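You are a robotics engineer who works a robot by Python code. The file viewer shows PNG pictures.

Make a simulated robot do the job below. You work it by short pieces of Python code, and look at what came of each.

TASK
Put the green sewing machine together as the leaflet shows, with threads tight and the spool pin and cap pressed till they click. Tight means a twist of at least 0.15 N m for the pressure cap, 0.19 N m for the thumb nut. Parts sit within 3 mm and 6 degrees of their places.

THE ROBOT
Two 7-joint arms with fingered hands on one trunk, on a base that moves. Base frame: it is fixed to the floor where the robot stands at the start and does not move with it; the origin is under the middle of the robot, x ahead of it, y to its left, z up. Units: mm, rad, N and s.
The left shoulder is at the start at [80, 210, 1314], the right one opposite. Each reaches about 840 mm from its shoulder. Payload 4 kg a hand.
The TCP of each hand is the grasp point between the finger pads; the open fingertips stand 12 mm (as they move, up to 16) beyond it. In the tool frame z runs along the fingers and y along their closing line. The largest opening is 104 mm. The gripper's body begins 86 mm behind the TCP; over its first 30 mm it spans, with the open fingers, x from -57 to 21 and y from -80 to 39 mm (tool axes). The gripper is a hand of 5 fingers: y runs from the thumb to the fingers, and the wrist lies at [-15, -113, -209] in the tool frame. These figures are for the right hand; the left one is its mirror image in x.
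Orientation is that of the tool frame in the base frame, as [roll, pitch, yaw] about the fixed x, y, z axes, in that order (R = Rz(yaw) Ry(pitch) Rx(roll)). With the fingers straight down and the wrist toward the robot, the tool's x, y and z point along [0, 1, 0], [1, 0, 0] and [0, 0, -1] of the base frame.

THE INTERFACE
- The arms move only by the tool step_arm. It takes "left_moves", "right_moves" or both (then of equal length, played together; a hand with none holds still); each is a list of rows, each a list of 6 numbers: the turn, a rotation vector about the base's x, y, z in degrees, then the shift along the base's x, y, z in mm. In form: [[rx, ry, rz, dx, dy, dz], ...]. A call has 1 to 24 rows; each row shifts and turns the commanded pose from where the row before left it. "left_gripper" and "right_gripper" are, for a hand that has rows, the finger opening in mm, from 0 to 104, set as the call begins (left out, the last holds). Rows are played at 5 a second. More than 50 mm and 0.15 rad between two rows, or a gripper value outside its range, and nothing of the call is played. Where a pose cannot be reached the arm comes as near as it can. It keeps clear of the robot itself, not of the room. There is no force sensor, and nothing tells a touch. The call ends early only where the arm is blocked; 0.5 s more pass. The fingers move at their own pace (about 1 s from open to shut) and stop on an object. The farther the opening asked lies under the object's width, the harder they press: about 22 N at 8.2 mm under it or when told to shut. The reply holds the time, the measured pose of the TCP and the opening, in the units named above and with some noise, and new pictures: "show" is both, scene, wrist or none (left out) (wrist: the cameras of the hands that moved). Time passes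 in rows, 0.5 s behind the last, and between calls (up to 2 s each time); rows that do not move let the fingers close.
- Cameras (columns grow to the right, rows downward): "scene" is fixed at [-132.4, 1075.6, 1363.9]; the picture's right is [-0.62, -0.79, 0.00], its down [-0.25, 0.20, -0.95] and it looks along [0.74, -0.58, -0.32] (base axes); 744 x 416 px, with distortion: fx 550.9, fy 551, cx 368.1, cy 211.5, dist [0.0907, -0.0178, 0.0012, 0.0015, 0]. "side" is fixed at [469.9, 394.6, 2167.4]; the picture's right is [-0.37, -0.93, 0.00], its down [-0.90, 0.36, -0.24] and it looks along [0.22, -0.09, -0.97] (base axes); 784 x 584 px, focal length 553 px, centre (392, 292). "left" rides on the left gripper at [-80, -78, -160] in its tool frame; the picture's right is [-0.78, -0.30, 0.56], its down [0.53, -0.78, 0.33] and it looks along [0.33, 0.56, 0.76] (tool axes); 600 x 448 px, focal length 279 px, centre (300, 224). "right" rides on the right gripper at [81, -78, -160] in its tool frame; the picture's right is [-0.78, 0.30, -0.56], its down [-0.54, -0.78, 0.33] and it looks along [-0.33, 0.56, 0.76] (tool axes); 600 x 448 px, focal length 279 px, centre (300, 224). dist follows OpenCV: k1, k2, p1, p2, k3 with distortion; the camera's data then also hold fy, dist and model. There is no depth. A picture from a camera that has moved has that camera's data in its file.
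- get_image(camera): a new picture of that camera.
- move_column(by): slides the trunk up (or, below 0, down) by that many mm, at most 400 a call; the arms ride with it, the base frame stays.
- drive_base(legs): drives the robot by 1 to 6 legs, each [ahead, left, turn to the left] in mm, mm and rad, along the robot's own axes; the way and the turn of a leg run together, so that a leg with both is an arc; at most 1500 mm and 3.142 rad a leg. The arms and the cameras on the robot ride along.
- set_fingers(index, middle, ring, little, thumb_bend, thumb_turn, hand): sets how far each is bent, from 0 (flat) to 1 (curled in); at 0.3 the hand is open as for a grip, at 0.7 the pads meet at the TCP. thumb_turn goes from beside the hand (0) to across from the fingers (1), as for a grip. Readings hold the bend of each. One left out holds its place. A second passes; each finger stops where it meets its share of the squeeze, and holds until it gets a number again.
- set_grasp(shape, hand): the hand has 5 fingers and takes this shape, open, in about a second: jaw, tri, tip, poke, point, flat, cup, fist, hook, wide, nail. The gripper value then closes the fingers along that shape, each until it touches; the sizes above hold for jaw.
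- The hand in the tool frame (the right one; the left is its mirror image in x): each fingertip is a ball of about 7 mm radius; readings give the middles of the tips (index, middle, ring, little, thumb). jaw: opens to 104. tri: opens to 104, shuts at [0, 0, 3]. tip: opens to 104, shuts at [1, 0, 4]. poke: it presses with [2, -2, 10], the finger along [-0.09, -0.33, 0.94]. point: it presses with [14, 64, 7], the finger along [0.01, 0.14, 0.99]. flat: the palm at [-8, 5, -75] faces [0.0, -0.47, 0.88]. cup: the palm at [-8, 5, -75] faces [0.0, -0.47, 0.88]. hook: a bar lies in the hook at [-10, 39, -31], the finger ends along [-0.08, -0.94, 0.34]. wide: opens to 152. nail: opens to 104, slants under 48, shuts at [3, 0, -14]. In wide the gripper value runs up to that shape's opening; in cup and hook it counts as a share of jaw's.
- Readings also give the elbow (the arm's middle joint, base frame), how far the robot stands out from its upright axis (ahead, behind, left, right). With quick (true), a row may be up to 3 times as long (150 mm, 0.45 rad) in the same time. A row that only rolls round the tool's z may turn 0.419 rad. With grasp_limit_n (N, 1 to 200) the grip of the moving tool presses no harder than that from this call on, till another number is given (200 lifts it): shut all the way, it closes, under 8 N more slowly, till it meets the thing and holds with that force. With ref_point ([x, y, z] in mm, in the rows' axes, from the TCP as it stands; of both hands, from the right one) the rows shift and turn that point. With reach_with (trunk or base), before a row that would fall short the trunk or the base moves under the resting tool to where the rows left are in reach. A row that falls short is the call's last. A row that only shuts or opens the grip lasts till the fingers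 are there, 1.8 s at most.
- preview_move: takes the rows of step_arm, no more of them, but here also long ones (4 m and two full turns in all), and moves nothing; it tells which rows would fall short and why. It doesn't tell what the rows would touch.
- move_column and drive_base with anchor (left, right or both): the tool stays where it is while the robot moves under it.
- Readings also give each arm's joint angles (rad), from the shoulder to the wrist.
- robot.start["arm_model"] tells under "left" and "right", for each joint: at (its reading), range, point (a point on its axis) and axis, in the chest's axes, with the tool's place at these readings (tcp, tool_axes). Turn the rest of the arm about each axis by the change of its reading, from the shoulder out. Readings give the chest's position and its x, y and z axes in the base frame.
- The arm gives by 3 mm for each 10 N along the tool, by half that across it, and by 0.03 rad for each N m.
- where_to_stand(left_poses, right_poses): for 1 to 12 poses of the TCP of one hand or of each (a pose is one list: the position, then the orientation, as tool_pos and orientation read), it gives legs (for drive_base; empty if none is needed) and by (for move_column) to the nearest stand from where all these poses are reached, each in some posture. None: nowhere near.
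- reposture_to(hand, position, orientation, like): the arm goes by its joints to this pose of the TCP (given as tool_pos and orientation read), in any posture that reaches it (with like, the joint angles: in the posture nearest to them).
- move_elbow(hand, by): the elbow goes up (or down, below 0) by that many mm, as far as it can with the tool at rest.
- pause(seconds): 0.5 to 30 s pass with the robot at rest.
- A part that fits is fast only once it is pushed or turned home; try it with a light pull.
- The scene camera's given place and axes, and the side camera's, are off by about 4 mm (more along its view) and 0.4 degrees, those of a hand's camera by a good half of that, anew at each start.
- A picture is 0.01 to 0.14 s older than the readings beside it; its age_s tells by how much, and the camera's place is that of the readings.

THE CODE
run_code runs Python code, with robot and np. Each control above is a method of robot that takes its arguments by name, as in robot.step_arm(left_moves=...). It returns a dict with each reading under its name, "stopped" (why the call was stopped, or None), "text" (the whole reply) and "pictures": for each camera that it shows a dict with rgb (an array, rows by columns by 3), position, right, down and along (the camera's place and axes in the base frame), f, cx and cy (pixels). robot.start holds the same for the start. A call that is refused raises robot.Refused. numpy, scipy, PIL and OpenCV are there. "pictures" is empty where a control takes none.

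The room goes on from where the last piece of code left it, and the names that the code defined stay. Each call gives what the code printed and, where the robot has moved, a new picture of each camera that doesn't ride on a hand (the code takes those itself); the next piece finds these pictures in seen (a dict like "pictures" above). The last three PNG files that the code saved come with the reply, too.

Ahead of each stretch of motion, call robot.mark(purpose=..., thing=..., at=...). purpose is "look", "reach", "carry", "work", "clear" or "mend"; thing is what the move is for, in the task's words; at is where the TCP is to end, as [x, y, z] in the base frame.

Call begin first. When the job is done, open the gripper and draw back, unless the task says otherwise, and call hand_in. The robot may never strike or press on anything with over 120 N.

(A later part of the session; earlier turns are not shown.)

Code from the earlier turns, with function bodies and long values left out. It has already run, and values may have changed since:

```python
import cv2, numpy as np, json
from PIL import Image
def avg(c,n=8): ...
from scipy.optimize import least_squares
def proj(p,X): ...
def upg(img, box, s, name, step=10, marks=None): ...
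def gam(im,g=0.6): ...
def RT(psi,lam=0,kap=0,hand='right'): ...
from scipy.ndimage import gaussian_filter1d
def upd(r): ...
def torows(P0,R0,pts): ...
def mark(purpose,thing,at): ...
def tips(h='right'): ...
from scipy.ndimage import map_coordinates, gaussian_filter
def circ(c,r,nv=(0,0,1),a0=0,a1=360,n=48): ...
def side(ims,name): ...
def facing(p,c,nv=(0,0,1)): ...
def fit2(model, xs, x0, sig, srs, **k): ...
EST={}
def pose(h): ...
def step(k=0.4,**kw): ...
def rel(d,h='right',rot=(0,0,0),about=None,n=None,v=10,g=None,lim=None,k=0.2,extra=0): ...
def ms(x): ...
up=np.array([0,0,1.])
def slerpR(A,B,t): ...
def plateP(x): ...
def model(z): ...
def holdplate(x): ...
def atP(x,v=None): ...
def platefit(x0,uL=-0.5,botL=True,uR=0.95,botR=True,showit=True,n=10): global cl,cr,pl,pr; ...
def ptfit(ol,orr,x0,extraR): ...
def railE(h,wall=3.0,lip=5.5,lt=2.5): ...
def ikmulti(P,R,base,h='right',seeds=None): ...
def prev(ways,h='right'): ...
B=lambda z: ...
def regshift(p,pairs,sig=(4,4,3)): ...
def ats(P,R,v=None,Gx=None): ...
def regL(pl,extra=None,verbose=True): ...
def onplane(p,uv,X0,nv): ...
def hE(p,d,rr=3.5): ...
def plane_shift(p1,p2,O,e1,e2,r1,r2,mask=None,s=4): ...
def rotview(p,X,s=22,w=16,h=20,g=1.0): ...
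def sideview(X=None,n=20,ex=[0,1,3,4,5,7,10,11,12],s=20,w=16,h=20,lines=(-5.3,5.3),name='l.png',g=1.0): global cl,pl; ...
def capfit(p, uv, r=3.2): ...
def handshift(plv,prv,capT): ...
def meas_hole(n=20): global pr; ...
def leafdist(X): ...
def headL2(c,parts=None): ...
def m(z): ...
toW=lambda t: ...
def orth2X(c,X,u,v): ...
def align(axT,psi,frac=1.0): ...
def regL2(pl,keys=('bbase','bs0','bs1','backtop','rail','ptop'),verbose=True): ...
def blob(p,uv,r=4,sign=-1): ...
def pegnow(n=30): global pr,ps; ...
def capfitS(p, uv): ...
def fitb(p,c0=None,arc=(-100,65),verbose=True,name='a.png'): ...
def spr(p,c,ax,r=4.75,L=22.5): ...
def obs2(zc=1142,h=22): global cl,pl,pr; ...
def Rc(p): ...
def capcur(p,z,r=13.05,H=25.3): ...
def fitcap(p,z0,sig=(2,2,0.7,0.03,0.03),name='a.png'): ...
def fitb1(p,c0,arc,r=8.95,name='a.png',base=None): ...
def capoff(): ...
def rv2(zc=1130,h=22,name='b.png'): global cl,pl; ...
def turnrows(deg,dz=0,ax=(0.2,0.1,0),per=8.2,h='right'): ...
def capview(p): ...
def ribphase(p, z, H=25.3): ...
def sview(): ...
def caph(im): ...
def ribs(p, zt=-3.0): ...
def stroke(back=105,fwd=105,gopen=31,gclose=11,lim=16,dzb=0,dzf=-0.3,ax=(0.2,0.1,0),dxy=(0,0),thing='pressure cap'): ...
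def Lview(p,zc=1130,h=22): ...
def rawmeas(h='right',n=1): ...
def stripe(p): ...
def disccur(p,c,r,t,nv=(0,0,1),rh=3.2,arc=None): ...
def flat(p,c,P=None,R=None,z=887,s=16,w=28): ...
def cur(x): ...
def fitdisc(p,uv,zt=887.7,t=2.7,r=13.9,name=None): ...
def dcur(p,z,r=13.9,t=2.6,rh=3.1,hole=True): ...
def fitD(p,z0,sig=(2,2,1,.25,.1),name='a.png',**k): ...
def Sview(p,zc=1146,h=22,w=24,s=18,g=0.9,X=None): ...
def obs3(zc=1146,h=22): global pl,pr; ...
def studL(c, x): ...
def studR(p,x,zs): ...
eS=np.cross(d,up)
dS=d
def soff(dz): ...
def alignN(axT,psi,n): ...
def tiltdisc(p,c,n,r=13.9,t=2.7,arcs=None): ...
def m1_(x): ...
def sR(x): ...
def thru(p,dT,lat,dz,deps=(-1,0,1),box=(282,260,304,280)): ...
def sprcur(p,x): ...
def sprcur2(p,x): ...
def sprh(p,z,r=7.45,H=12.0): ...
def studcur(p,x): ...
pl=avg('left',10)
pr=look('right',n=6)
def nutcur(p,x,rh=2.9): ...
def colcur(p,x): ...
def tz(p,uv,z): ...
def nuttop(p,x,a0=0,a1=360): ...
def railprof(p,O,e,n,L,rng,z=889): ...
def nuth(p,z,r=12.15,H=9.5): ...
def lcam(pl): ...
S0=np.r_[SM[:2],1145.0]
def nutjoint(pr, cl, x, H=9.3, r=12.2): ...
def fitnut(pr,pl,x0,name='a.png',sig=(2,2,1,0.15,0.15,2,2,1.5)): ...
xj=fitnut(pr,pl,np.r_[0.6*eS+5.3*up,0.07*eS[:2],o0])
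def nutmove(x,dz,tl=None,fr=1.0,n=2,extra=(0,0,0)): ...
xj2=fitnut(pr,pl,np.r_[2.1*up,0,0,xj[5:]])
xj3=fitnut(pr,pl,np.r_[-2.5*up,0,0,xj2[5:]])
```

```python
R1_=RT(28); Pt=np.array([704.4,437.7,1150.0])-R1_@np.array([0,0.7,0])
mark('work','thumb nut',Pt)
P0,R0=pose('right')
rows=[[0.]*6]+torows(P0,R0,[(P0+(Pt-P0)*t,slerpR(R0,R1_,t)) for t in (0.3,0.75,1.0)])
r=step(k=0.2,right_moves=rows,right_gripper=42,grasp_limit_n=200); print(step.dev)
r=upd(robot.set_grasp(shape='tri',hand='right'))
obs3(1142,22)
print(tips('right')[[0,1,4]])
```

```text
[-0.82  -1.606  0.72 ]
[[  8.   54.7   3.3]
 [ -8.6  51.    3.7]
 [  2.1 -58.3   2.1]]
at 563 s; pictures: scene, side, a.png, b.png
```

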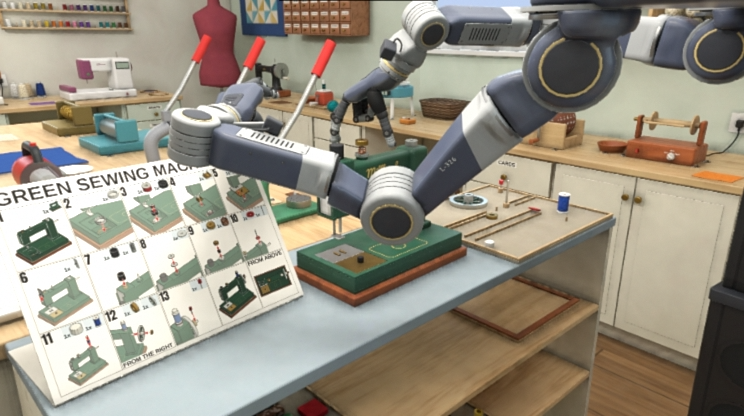

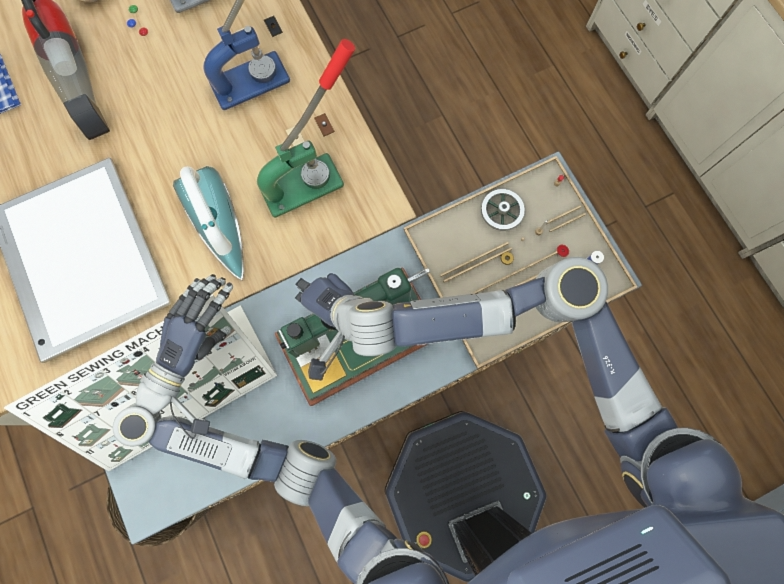

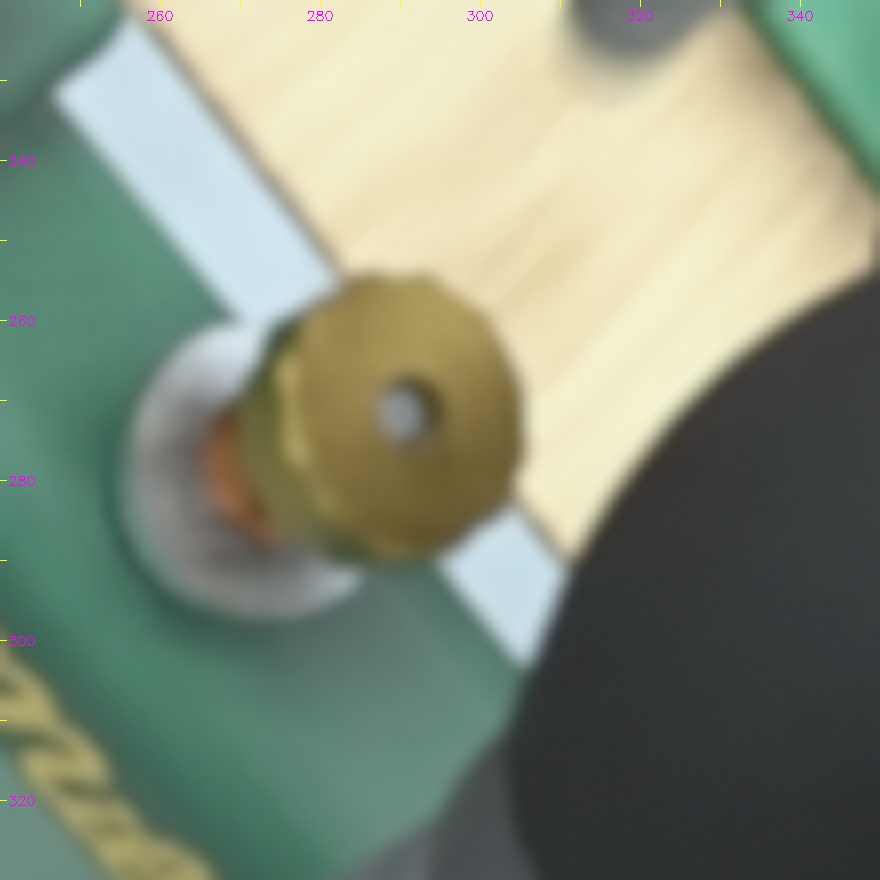

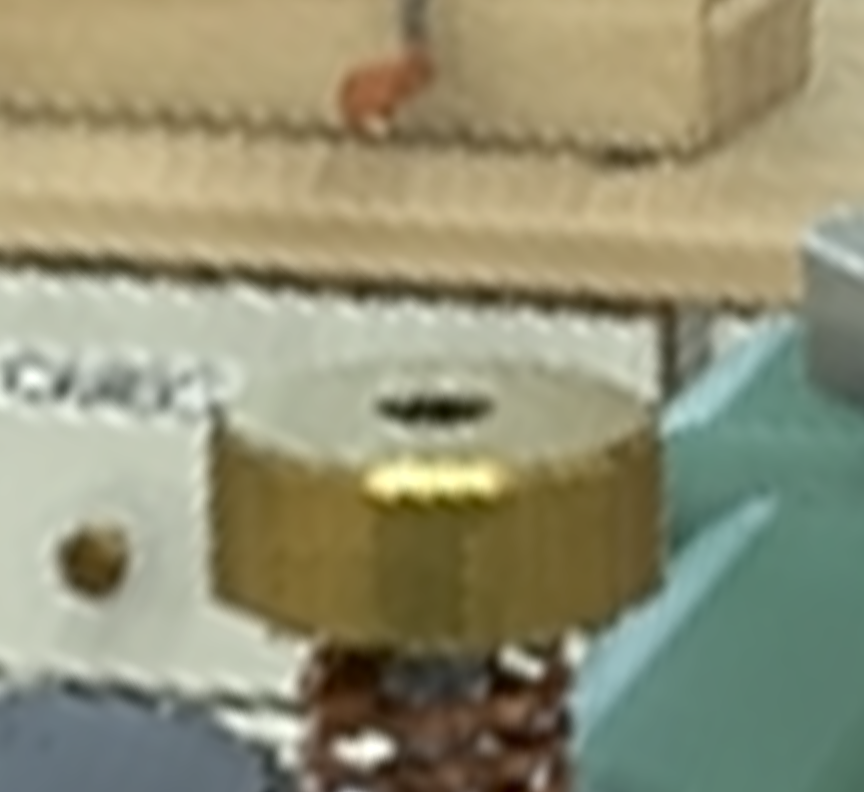

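```python
def nutz(pl):
    im=Sview(pl,1142,22).astype(float); g=im.mean(2)[330:560,395:470].mean(1)
    i=np.argmin(gaussian_filter1d(g,4)); return round(1170.6-(330+i)/18,2),round(g[i])
print(nutz(pl))
def nutin(p):
    z0=np.array([1.9,2.0,0.3,0,0]); z=fit2(lambda z:[(p,e) for e in nuth(p,z)],z0,z0,[2,2,0.3,0.01,0.01],(2.5,1.5,1.2)); return z[:3].round(1)
print(nutin(pr))
AX=(0,0.6,0)
stroke(back=63,fwd=105,gopen=29,gclose=10,lim=12,dzb=0,dzf=-0.9,ax=AX,thing='thumb nut')
pl=avg('left',6); print(nutz(pl))
side([upg(gam(p['rgb'],0.8),(255,230,335,315),7,None) for p in (stroke.open,stroke.p0,stroke.p1)],'a.png')
side([Sview(p,1142,22,s=14) for p in (stroke.L,pl)],'b.png')
```

```text
(np.float64(1147.77), 29)
[3.5 1.6 0.7]
back [-1.2  0.5 -0.1] [ 0.19 -0.27  0.29] 28.4 [-0.16  1.56 -1.29  0.78  1.76 -1.24 -0.7 ] [552.7, 77.3, 1305.1]
shut [-0.2  1.4 -0.7] [ 0.22 -0.24  0.19] 18.7 [[9.1, 15.1, 4.8], [-8.9, 15.8, 3.7], [-0.2, -17.2, 1.5]]
fwd [-0.2  1.7  0.4] [ 0.03 -0.16 -0.13] 17.2 [[10.2, 15.1, 3.9], [-8.9, 15.8, 3.7], [-0.2, -17.2, 1.5]] [-0.44  1.73 -1.7   0.89  1.12 -1.57  1.57]
(np.float64(1147.77), 29)
at 571 s; pictures: scene, side, a.png, b.png
```

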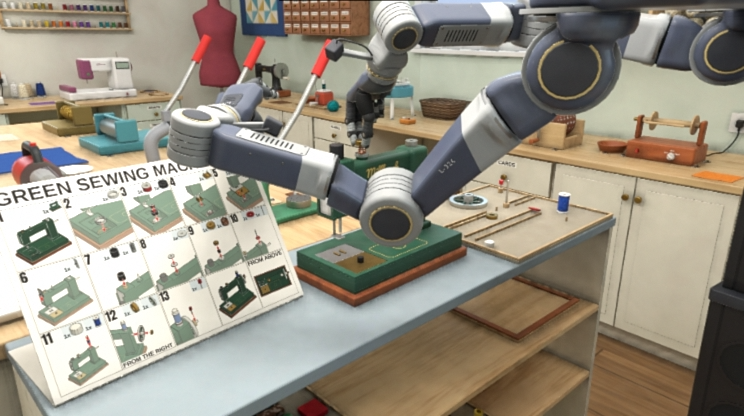

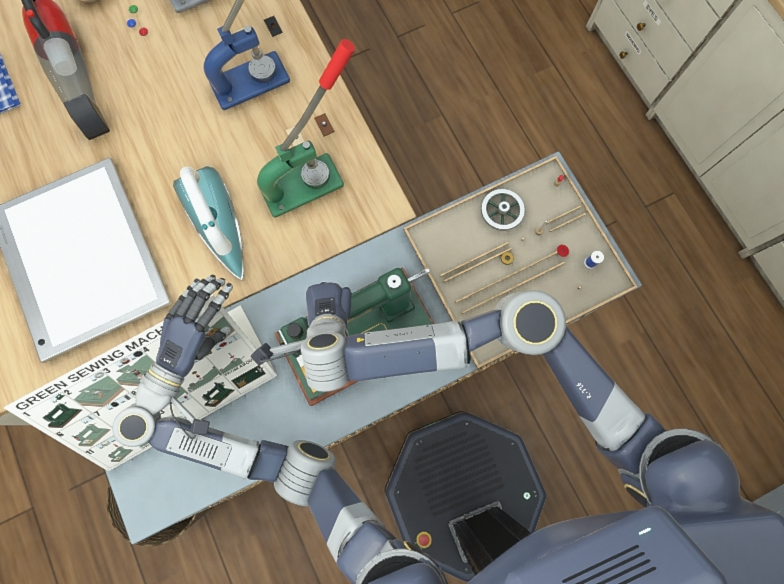

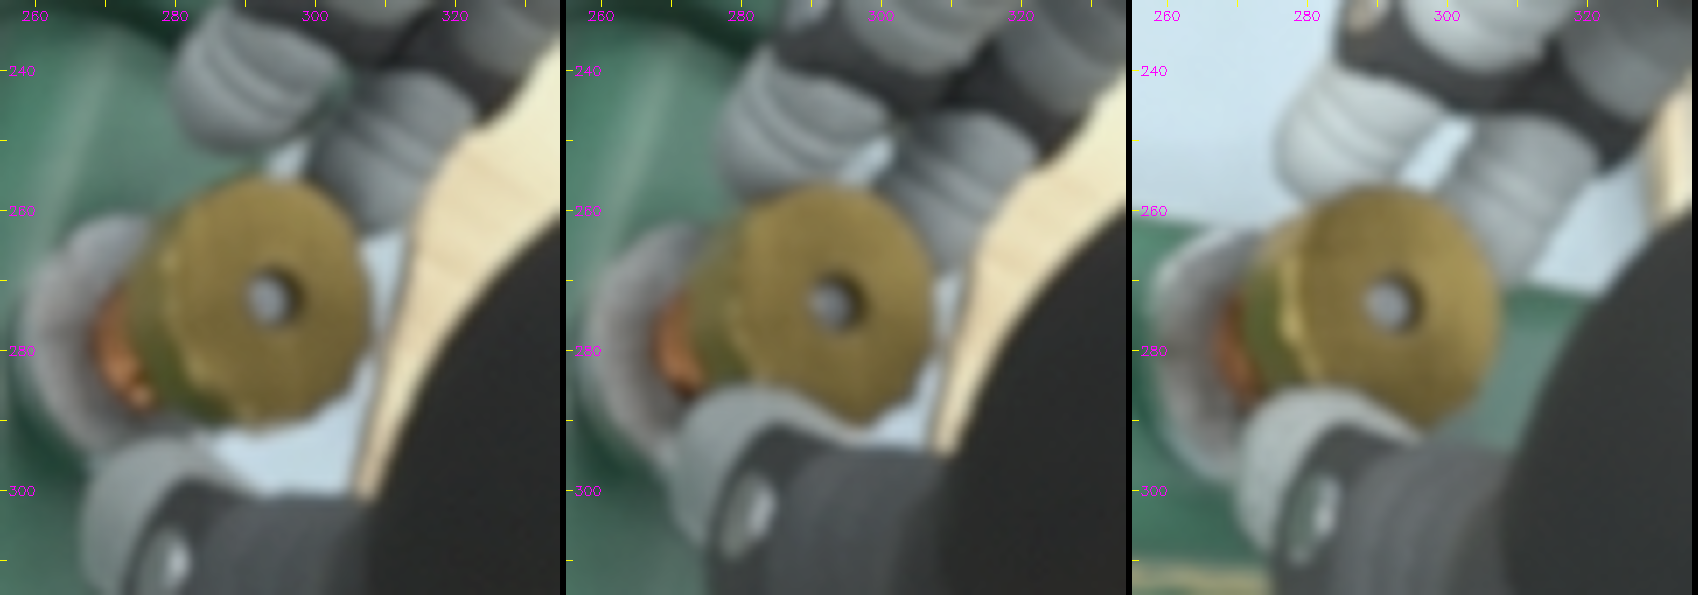

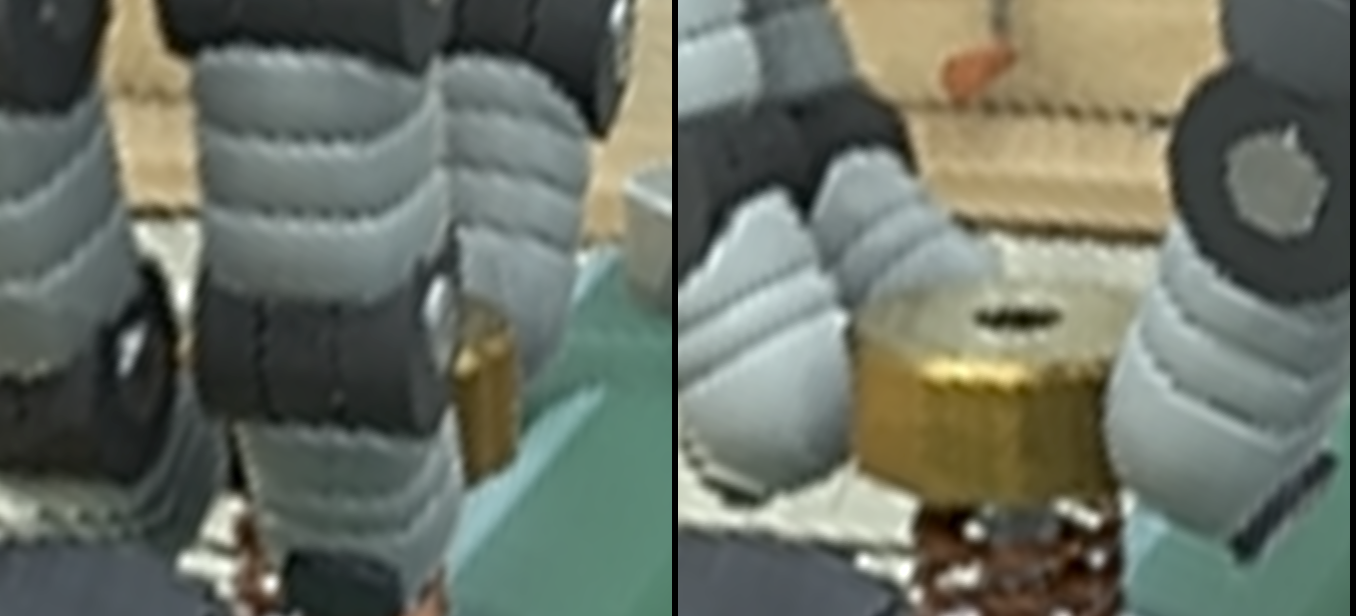

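```python
def nutz(pl):
    im=Sview(pl,1142,22).astype(float); g=gaussian_filter1d(im.mean(2)[350:560,405:460].mean(1),2)
    i=np.argmin(g); s=slice(max(0,i-28),i+29); w=np.clip(np.percentile(g[s],85)-g[s],0,None); return round(1170.6-(350+(w*np.arange(len(g))[s]).sum()/w.sum())/18,2)
def nribs(p,zt=0.3):
    P_,R_=p['tool']; z=nutin(p); c=z[:2]; out=[]
    for (zz,a0,a1) in ((z[2],150,235),(z[2]+9.3,-20,65)):
        an=np.radians(np.arange(a0,a1,2.)); rr=np.arange(10,14.5,0.1)
        X=P_+(np.stack([c[0]+rr[None]*np.cos(an)[:,None],c[1]+rr[None]*np.sin(an)[:,None],np.full((len(an),len(rr)),zz)],-1))@R_.T
        uv=proj(p,X.reshape(-1,3))-0.5; g=map_coordinates(p['f32'][...,2],[uv[:,1],uv[:,0]],order=3).reshape(len(an),len(rr))
        d=np.gradient(gaussian_filter1d(g,3,axis=1),axis=1); w_=np.clip(d-0.5*d.max(1,keepdims=True),0,None); r_=(w_*rr).sum(1)/(w_.sum(1)+1e-9)
        A=np.c_[np.ones(len(an)),np.cos(an),np.sin(an),np.cos(12*an),np.sin(12*an)]
        x=least_squares(lambda x:A@x-r_,[12,0,0,0,0],loss='soft_l1',f_scale=0.1).x
        out.append((round(np.degrees(np.arctan2(x[4],x[3]))/12%30,1),round(np.hypot(x[3],x[4]),2)))
    return z.tolist(),out
print(nutz(pl),nribs(stroke.p0),nribs(stroke.p1))
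NZ=[nutz(pl)]
def nstroke(**k):
    global pl
    a=dict(back=105,fwd=105,gopen=29,gclose=10,lim=12,dzb=0,dzf=-0.3,ax=AX,thing='thumb nut'); a.update(k)
    stroke(**a); pl=avg('left',6); NZ.append(nutz(pl)); print('  z',NZ[-1],nribs(stroke.p0),nribs(stroke.p1))
for i in range(3):
    nstroke(dzf=-0.4)
    if abs(step.rdev[2])>0.4 or tips('right')[4,0]<-2.5: break
side([upg(gam(p['rgb'],0.8),(255,230,335,315),7,None) for p in (stroke.open,stroke.p0,stroke.p1)],'a.png')
Image.fromarray(Sview(pl,1142,22,s=14)).save('b.png')
```

```text
1147.78 ([1.3, 1.3, 0.5], [(np.float64(26.2), np.float64(0.15)), (np.float64(16.0), np.float64(0.43))]) ([2.1, 0.6, 0.2], [(np.float64(20.1), np.float64(0.27)), (np.float64(17.1), np.float64(0.19))])
back [ 0.6  1.1 -0.5] [-0.2   0.11 -0.05] 28.7 [-0.17  1.55 -1.29  0.76  1.76 -1.24 -0.7 ] [553.5, 77.2, 1300.8]
shut [-0.2  0.8 -0.5] [-0.28  0.13 -0.31] 19.9 [[9.4, 16.6, 3.6], [-9.1, 16.6, 3.7], [0.0, -16.4, 3.0]]
fwd [-0.   0.3  0.4] [-0.16  0.11 -0.13] 19.3 [[9.3, 16.1, 4.8], [-9.5, 16.6, 3.3], [0.0, -16.4, 3.0]] [-0.44  1.73 -1.71  0.88  1.14 -1.57  1.57]
  z 1147.29 ([1.9, 2.1, 0.4], [(np.float64(8.3), np.float64(0.22)), (np.float64(5.4), np.float64(0.31))]) ([2.7, 1.4, 0.3], [(np.float64(0.2), np.float64(0.12)), (np.float64(21.5), np.float64(0.11))])
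back [-0.9  0.4 -0.3] [0.09 0.12 0.03] 29.4 [-0.17  1.56 -1.31  0.77  1.78 -1.23 -0.7 ] [555.6, 74.6, 1303.8]
shut [-0.8  0.3 -0.4] [-0.01  0.11 -0.09] 21.7 [[9.4, 15.6, 3.9], [-8.0, 17.4, 3.3], [-0.4, -18.1, 2.7]]
fwd [-0.3  0.8 -0. ] [ 0.17 -0.02  0.  ] 19.8 [[9.4, 15.6, 3.9], [-8.4, 16.6, 3.0], [-0.1, -17.0, 2.7]] [-0.44  1.75 -1.74  0.89  1.17 -1.55  1.58]
  z 1147.52 ([1.4, 1.4, 0.3], [(np.float64(16.9), np.float64(0.15)), (np.float64(12.4), np.float64(0.26))]) ([1.9, 1.7, 0.2], [(np.float64(18.5), np.float64(0.24)), (np.float64(13.8), np.float64(0.51))])
back [-0.7  0.5  1.1] [0.03 0.04 0.17] 27.3 [-0.16  1.57 -1.32  0.77  1.79 -1.23 -0.7 ] [553.5, 75.4, 1309.4]
shut [-0.2  0.6  0.4] [ 0.06 -0.04  0.  ] 19.9 [[8.9, 15.8, 4.6], [-9.1, 17.5, 3.8], [0.1, -17.1, 1.1]]
fwd [0.1 0.9 1.1] [ 0.08 -0.02 -0.35] 18.9 [[8.9, 15.8, 4.6], [-9.7, 16.6, 3.5], [-0.1, -16.5, 2.7]] [-0.45  1.75 -1.76  0.89  1.18 -1.54  1.59]
  z 1146.86 ([1.9, 1.8, 0.4], [(np.float64(3.4), np.float64(0.19)), (np.float64(0.5), np.float64(0.09))]) ([2.6, 1.3, 0.4], [(np.float64(28.1), np.float64(0.16)), (np.float64(23.7), np.float64(0.3))])
at 597 s; pictures: scene, side, a.png, b.png
```

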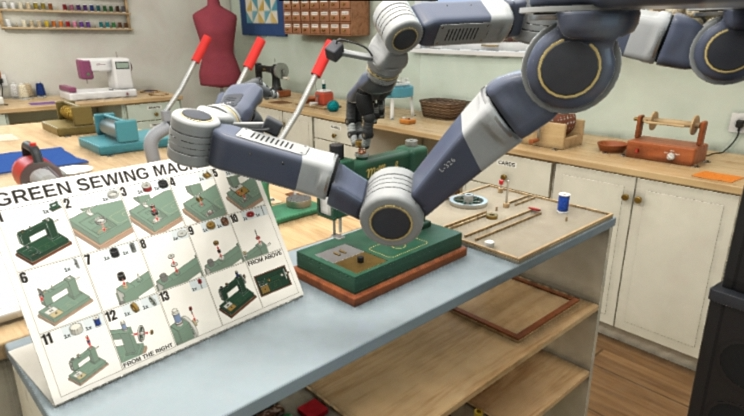

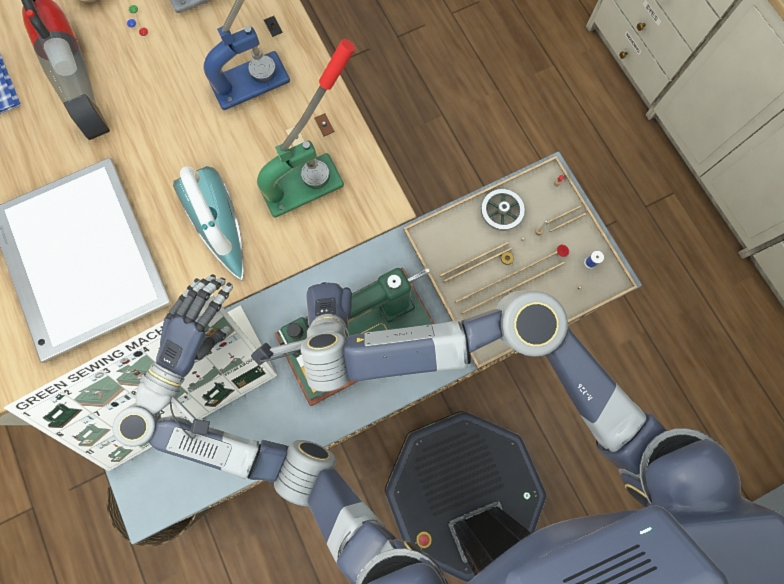

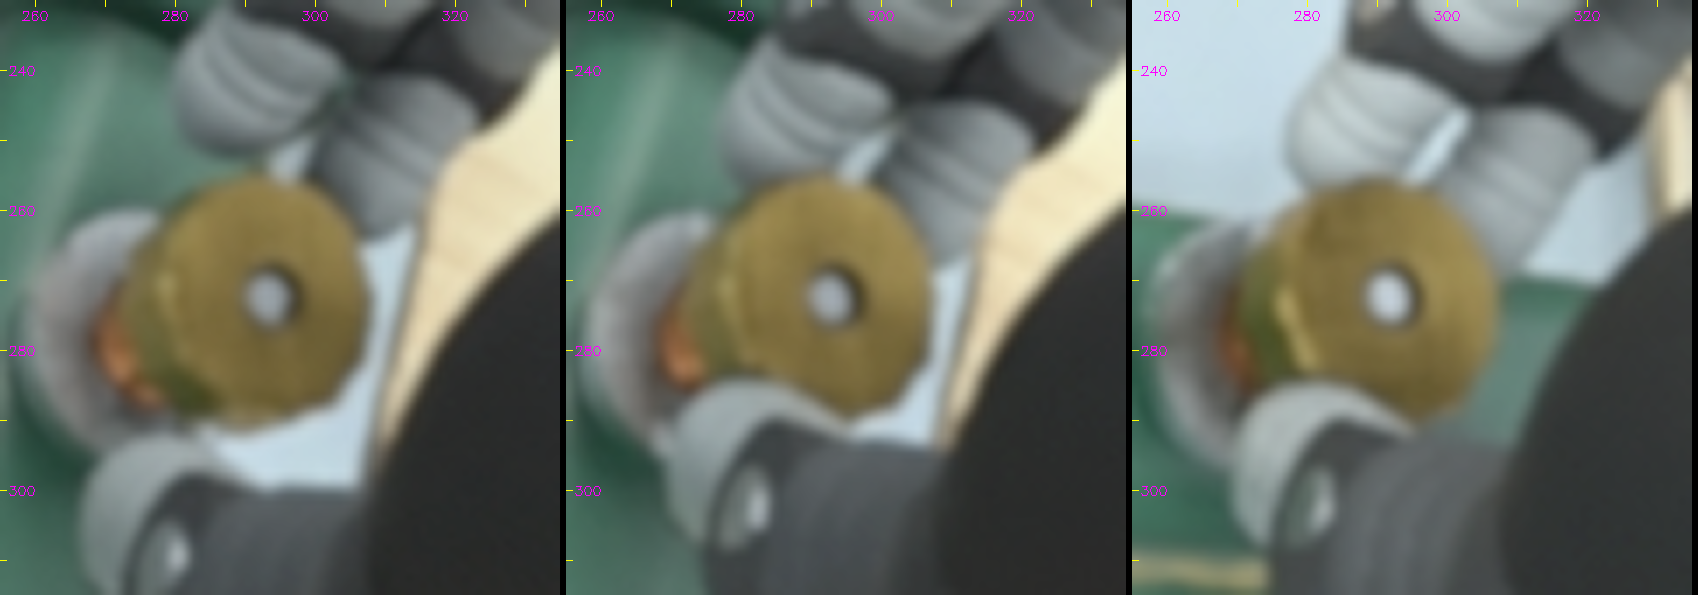

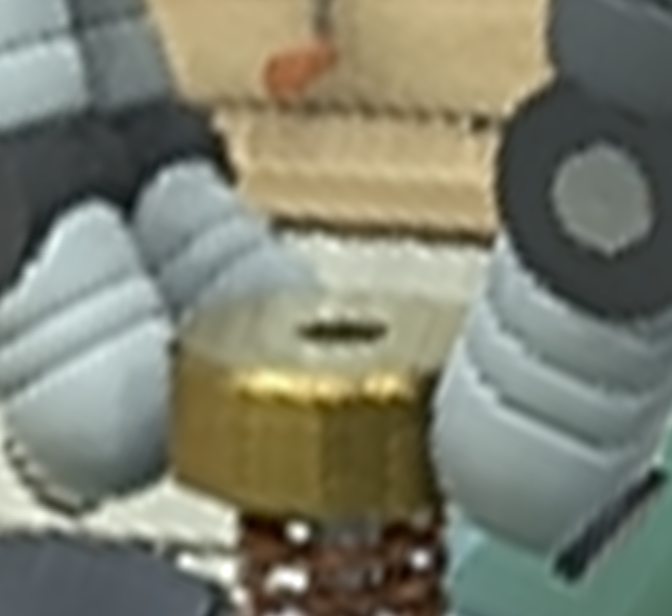

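```python
for i in range(5):
    nstroke(dzf=-0.27)
    if step.rdev[2]>0.4 or tips('right')[4,0]<-2.5 or np.linalg.norm(step.dev[:2])>2.6: print('tight?'); break
side([upg(gam(p['rgb'],0.8),(255,230,335,315),7,None) for p in (stroke.open,stroke.p0,stroke.p1)],'a.png')
Image.fromarray(Sview(pl,1138,22,s=14)).save('b.png')
```

```text
back [-0.5  0.2  1.1] [ 0.03  0.34 -0.01] 28.7 [-0.17  1.56 -1.31  0.76  1.78 -1.24 -0.71] [553.8, 73.5, 1305.4]
shut [-0.   0.6  1.1] [ 0.1   0.25 -0.12] 19.1 [[9.7, 15.9, 4.8], [-9.5, 17.1, 3.7], [-1.2, -17.0, 2.5]]
fwd [-0.3 -0.2  1.5] [-0.13  0.17 -0.23] 19.0 [[9.7, 15.9, 4.8], [-8.4, 15.7, 3.4], [0.9, -17.0, 3.5]] [-0.45  1.76 -1.77  0.88  1.2  -1.54  1.58]
  z 1146.57 ([2.3, 1.4, 0.5], [(np.float64(16.3), np.float64(0.18)), (np.float64(12.3), np.float64(0.16))]) ([3.2, 0.4, 0.4], [(np.float64(18.7), np.float64(0.36)), (np.float64(20.7), np.float64(0.33))])
back [0.2 1.1 1.7] [ 0.24 -0.14 -0.01] 29.0 [-0.16  1.57 -1.34  0.78  1.81 -1.22 -0.7 ] [555.6, 72.8, 1311.2]
shut [-0.7  1.3  1.7] [ 0.19 -0.01 -0.12] 19.2 [[8.6, 16.6, 4.6], [-9.0, 16.3, 3.2], [0.3, -16.8, 3.4]]
fwd [-0.5  0.6  2.7] [-0.01 -0.03 -0.32] 18.5 [[9.3, 15.2, 3.3], [-8.2, 16.5, 4.2], [0.0, -16.3, 2.4]] [-0.45  1.77 -1.79  0.89  1.22 -1.53  1.59]
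  z 1146.55 ([2.1, 1.1, 0.7], [(np.float64(4.8), np.float64(0.19)), (np.float64(4.5), np.float64(0.31))]) ([2.7, 0.6, 0.7], [(np.float64(20.2), np.float64(0.09)), (np.float64(24.1), np.float64(0.16))])
back [-0.9  0.8  1.5] [-0.09  0.14  0.2 ] 28.4 [-0.17  1.57 -1.34  0.76  1.81 -1.22 -0.71] [553.9, 73.7, 1311.9]
shut [-1.1  0.5  1.5] [-0.15  0.08  0.19] 19.7 [[9.2, 16.0, 4.0], [-9.4, 17.1, 3.4], [0.5, -18.3, 3.0]]
fwd [0.3 1.1 1.7] [-0.16 -0.13  0.12] 19.9 [[9.2, 16.0, 4.0], [-9.0, 16.0, 4.3], [1.3, -16.8, 2.6]] [-0.45  1.78 -1.81  0.89  1.23 -1.52  1.59]
  z 1140.5 ([1.8, 0.8, 0.5], [(np.float64(15.6), np.float64(0.19)), (np.float64(8.2), np.float64(0.28))]) ([2.4, 0.4, 0.5], [(np.float64(16.8), np.float64(0.33)), (np.float64(9.2), np.float64(0.35))])
back [-0.8  1.8  0.9] [ 0.09  0.05 -0.08] 28.4 [-0.17  1.57 -1.36  0.77  1.83 -1.21 -0.7 ] [553.5, 73.9, 1310.7]
shut [-0.4  1.6  1.1] [-0.09  0.04 -0.23] 19.7 [[9.0, 16.5, 5.0], [-9.1, 17.2, 4.1], [-0.5, -16.7, 3.4]]
fwd [0.7 0.8 1.3] [-0.01 -0.12 -0.09] 18.1 [[8.8, 14.8, 3.9], [-7.6, 15.6, 4.5], [1.1, -17.1, 3.6]] [-0.45  1.78 -1.81  0.89  1.23 -1.52  1.59]
  z 1140.23 ([2.4, 1.0, 0.5], [(np.float64(4.3), np.float64(0.18)), (np.float64(3.9), np.float64(0.11))]) ([2.4, 0.6, 0.6], [(np.float64(27.5), np.float64(0.14)), (np.float64(22.1), np.float64(0.2))])
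back [-0.2  0.   2.5] [0.07 0.02 0.03] 28.1 [-0.16  1.59 -1.38  0.77  1.85 -1.2  -0.71] [556.0, 73.8, 1315.6]
shut [-1.3 -0.   1.9] [-0.06 -0.01 -0.09] 20.2 [[9.3, 15.6, 4.1], [-9.5, 16.6, 3.8], [-0.5, -16.7, 2.7]]
fwd [0.1 2.7 2.2] [ 0.47 -0.19 -0.38] 18.7 [[9.1, 15.6, 4.8], [-9.5, 16.6, 3.8], [-0.5, -16.7, 2.7]] [-0.45  1.8  -1.84  0.89  1.27 -1.5   1.6 ]
  z 1140.21 ([1.9, 0.8, 0.8], [(np.float64(15.5), np.float64(0.18)), (np.float64(8.2), np.float64(0.24))]) ([1.6, -0.2, 0.5], [(np.float64(8.1), np.float64(0.3)), (np.float64(7.5), np.float64(0.09))])
tight?
at 638 s; pictures: scene, side, a.png, b.png
```

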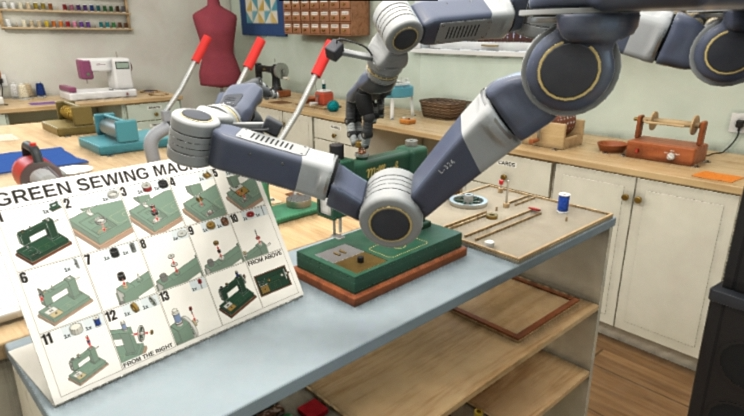

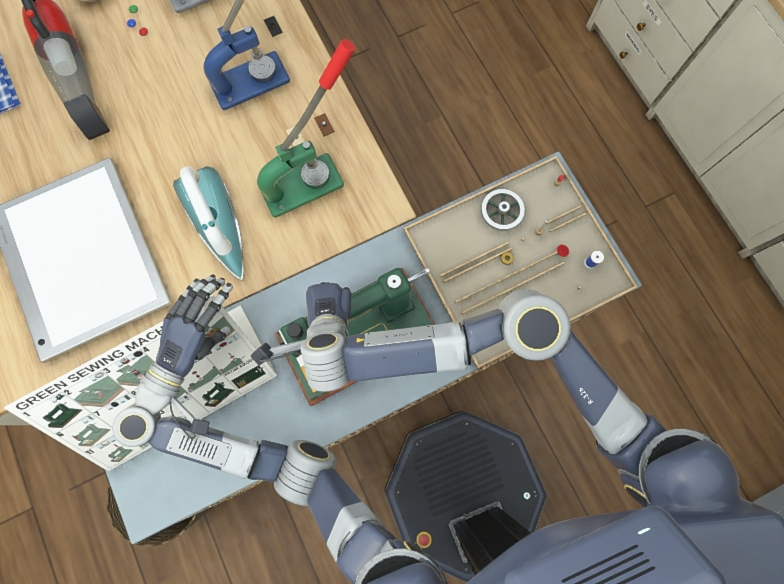

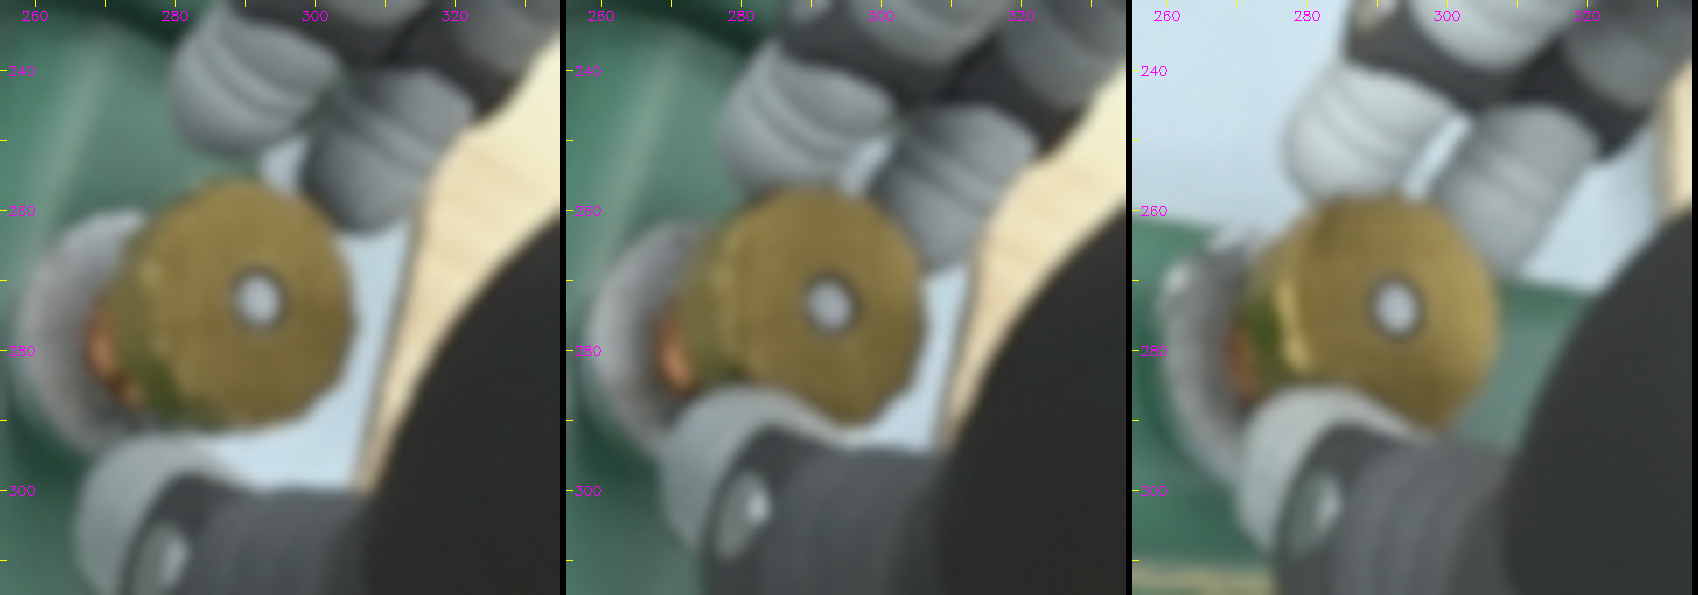

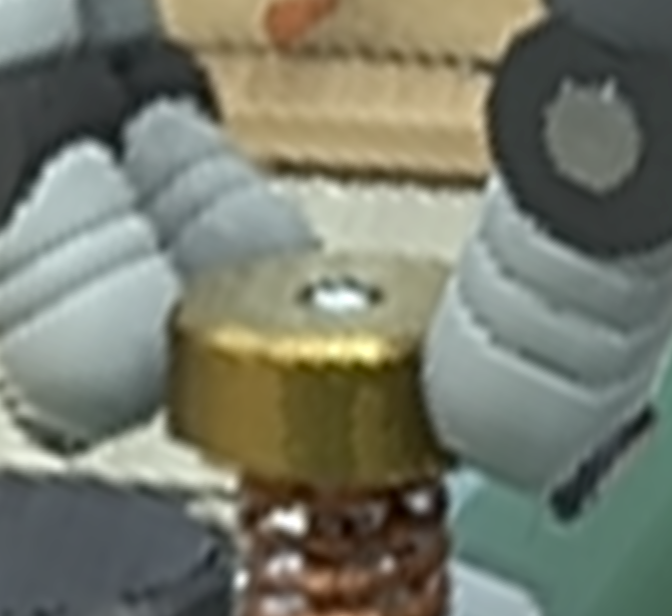

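```python
def nutz(pl):
    cl=lcam(pl); f=facing(cl,S0); z0=nutz.z
    m=lambda z:[(cl,circ(np.r_[S0[:2],z[0]-9.3],12.2,(0,0,1),f-65,f+15,24))]
    z=fit2(m,[z0],[z0],[1.5],(1.5,1.2)); nutz.z=z[0]; return round(z[0],2)
nutz.z=1145.5; print(nutz(pl),nutin(stroke.open))
for i in range(4):
    nstroke(dzf=-0.3,dzb=-1.0 if i==0 else 0,dxy=(0.2,-0.7) if i==0 else (0,0))
    if step.rdev[2]>0.4 or tips('right')[4,0]<-2.5 or np.linalg.norm(step.dev[:2])>3.3: print('tight?'); break
side([upg(gam(p['rgb'],0.8),(255,230,335,315),7,None) for p in (stroke.open,stroke.p0,stroke.p1)],'a.png')
Image.fromarray(Sview(pl,1138,22,s=14)).save('b.png')
```

```text
1145.32 [2.6 0.8 0.7]
back [-0.4  1.1  4.1] [ 0.29 -0.04 -0.04] 27.7 [-0.16  1.58 -1.38  0.78  1.85 -1.2  -0.71] [555.0, 73.0, 1319.6]
shut [0.1 1.3 3.9] [ 0.24  0.03 -0.22] 17.1 [[8.9, 15.4, 3.9], [-7.4, 16.4, 3.5], [0.5, -15.9, 2.8]]
fwd [-0.2  0.6  3.8] [ 0.01  0.11 -0.25] 16.4 [[8.7, 14.8, 4.5], [-9.2, 15.4, 4.2], [0.0, -16.3, 2.4]] [-0.46  1.8  -1.86  0.88  1.28 -1.5   1.59]
  z 1144.83 ([2.9, 1.2, 0.6], [(np.float64(29.8), np.float64(0.14)), (np.float64(22.9), np.float64(0.25))]) ([3.4, -0.0, 0.6], [(np.float64(27.7), np.float64(0.16)), (np.float64(23.1), np.float64(0.19))])
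back [-0.5  0.7  3.1] [ 0.23 -0.09  0.07] 27.8 [-0.16  1.58 -1.37  0.78  1.84 -1.2  -0.71] [551.9, 73.5, 1313.5]
shut [0.5 1.7 3.4] [ 0.24  0.04 -0.15] 18.4 [[9.4, 17.3, 5.0], [-9.4, 16.9, 3.8], [0.5, -17.1, 2.4]]
fwd [-0.5  0.7  2. ] [-0.02  0.08 -0.31] 18.8 [[8.6, 15.5, 3.8], [-9.9, 16.2, 2.5], [1.4, -16.8, 3.4]] [-0.46  1.81 -1.88  0.89  1.31 -1.49  1.61]
  z 1144.64 ([3.3, 1.0, 0.6], [(np.float64(10.9), np.float64(0.18)), (np.float64(5.8), np.float64(0.18))]) ([3.1, 0.6, 0.5], [(np.float64(3.4), np.float64(0.13)), (np.float64(29.4), np.float64(0.17))])
back [-0.5 -0.4  3.2] [-0.04  0.19  0.09] 30.0 [-0.16  1.59 -1.39  0.78  1.86 -1.2  -0.71] [556.8, 72.0, 1317.8]
shut [-0.6  0.7  2.4] [-0.02  0.16  0.02] 20.3 [[8.6, 16.6, 4.6], [-8.0, 17.4, 4.4], [-0.4, -16.3, 1.4]]
fwd [-0.9  1.4  3.3] [ 0.01 -0.31 -0.35] 18.4 [[8.8, 14.7, 3.9], [-8.4, 15.8, 4.3], [0.6, -16.5, 1.9]] [-0.47  1.82 -1.91  0.89  1.32 -1.48  1.61]
  z 1144.26 ([2.6, 1.4, 0.3], [(np.float64(21.7), np.float64(0.19)), (np.float64(20.7), np.float64(0.16))]) ([3.1, -0.3, 0.4], [(np.float64(18.1), np.float64(0.35)), (np.float64(23.2), np.float64(0.17))])
back [0.2 0.2 3.2] [0.27 0.09 0.01] 29.3 [-0.15  1.59 -1.4   0.78  1.87 -1.19 -0.71] [552.8, 69.2, 1319.2]
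shut [0.1 1.1 2.6] [ 0.24  0.07 -0.23] 21.5 [[8.1, 17.2, 3.4], [-8.9, 17.5, 4.7], [0.0, -16.6, 1.5]]
fwd [-0.7  2.2  2.9] [ 0.24 -0.02 -0.1 ] 19.0 [[8.9, 15.4, 4.3], [-9.1, 16.2, 2.7], [0.0, -16.6, 1.5]] [-0.46  1.83 -1.92  0.9   1.34 -1.47  1.61]
  z 1144.19 ([3.5, 0.6, 0.4], [(np.float64(5.3), np.float64(0.15)), (np.float64(1.7), np.float64(0.27))]) ([3.7, -0.2, 0.4], [(np.float64(29.1), np.float64(0.07)), (np.float64(4.8), np.float64(0.04))])
at 673 s; pictures: scene, side, a.png, b.png
```

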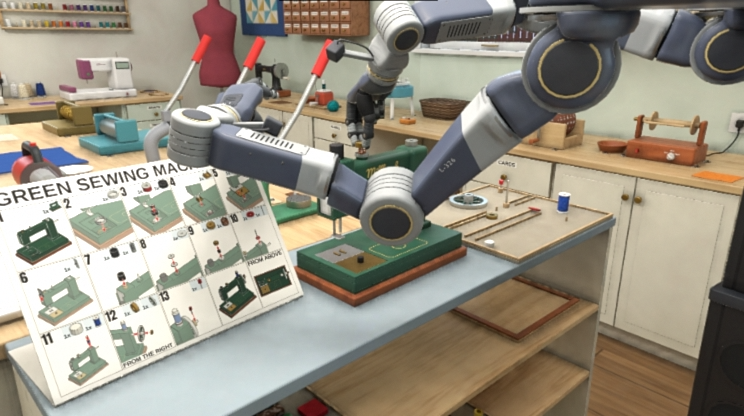

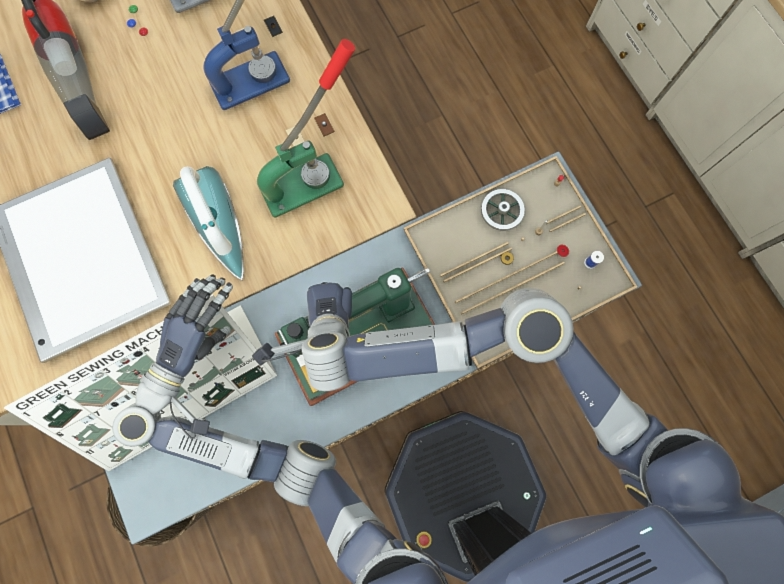

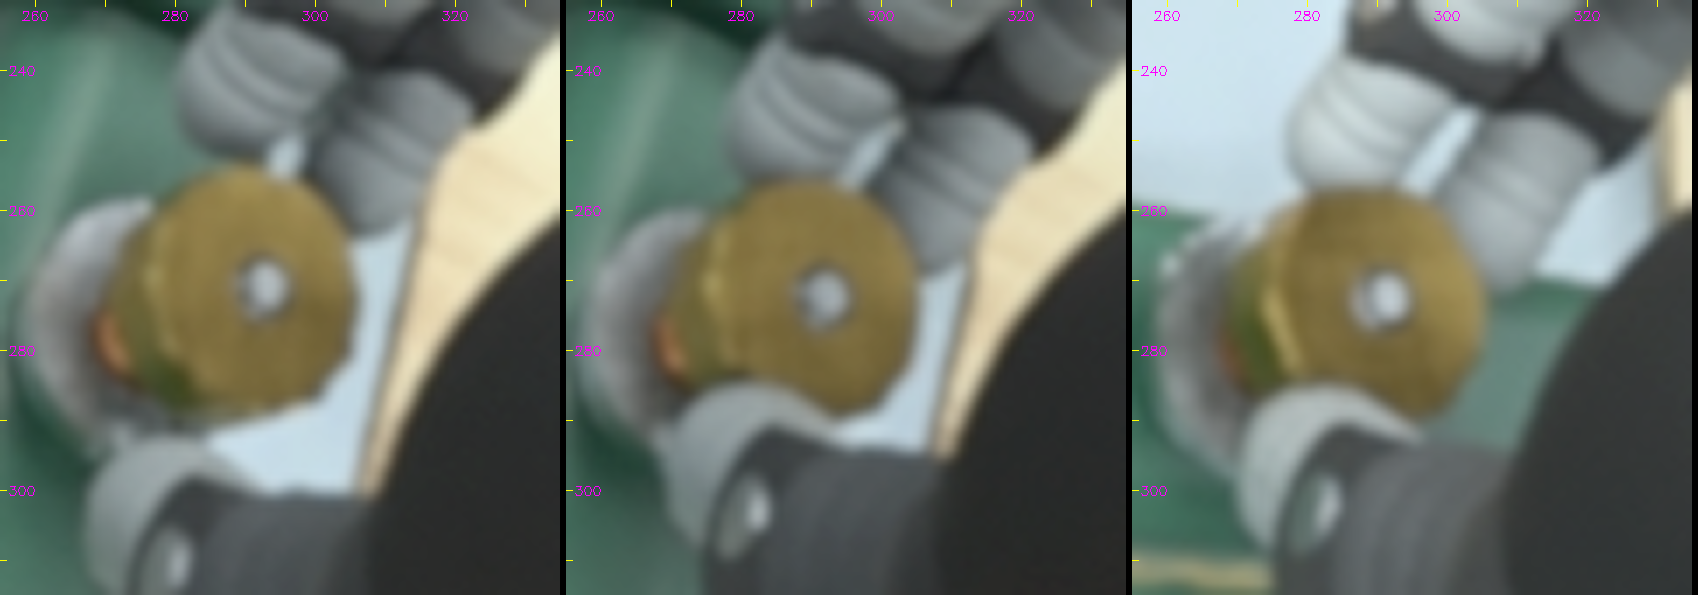

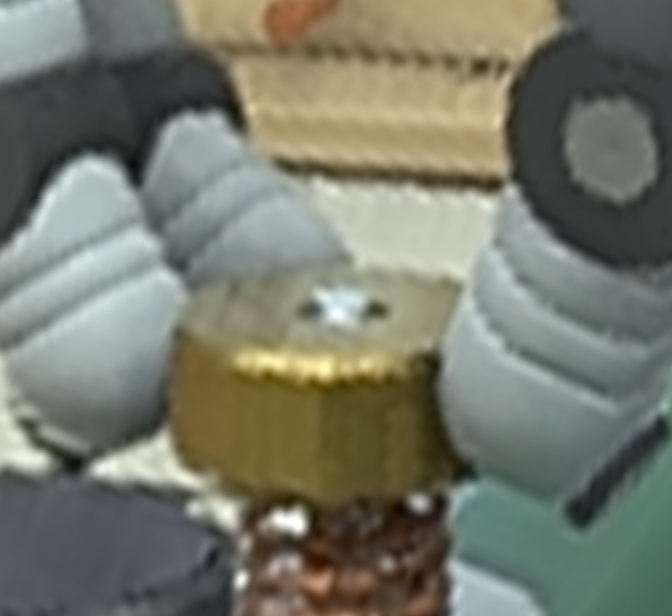

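```python
EST['right']=(EST['right'][0]+[0,0.6,2.8],EST['right'][1])
for i in range(4):
    nstroke(dzf=-0.35,dzb=-0.9 if i==0 else 0,dxy=(-0.4,0) if i==0 else (0,0))
    if step.rdev[2]>0.3 or tips('right')[4,0]<-2.0 or np.linalg.norm(step.dev[:2])>3.3: print('tight?'); break
side([upg(gam(p['rgb'],0.8),(255,230,335,315),7,None) for p in (stroke.open,stroke.p0,stroke.p1)],'a.png')
Image.fromarray(Sview(pl,1138,22,s=14)).save('b.png')
```

```text
back [-0.9 -0.5  0.9] [-0.04  0.07  0.2 ] 29.0 [-0.15  1.61 -1.45  0.78  1.92 -1.18 -0.72] [555.3, 68.9, 1322.5]
shut [-1.7  0.1  0.1] [-0.05  0.1   0.13] 18.2 [[9.0, 16.0, 3.7], [-8.7, 18.2, 3.8], [-0.8, -15.7, 3.2]]
fwd [0.1 2.3 1.1] [ 0.32 -0.28  0.35] 19.9 [[10.3, 14.5, 3.0], [-8.1, 17.0, 4.2], [0.3, -16.9, 2.5]] [-0.46  1.83 -1.93  0.9   1.34 -1.46  1.61]
  z 1143.43 ([1.4, 1.5, 0.3], [(np.float64(16.0), np.float64(0.14)), (np.float64(21.3), np.float64(0.3))]) ([1.4, 1.1, 0.3], [(np.float64(12.1), np.float64(0.31)), (np.float64(27.4), np.float64(0.31))])
tight?
at 682 s; pictures: scene, side, a.png, b.png
```

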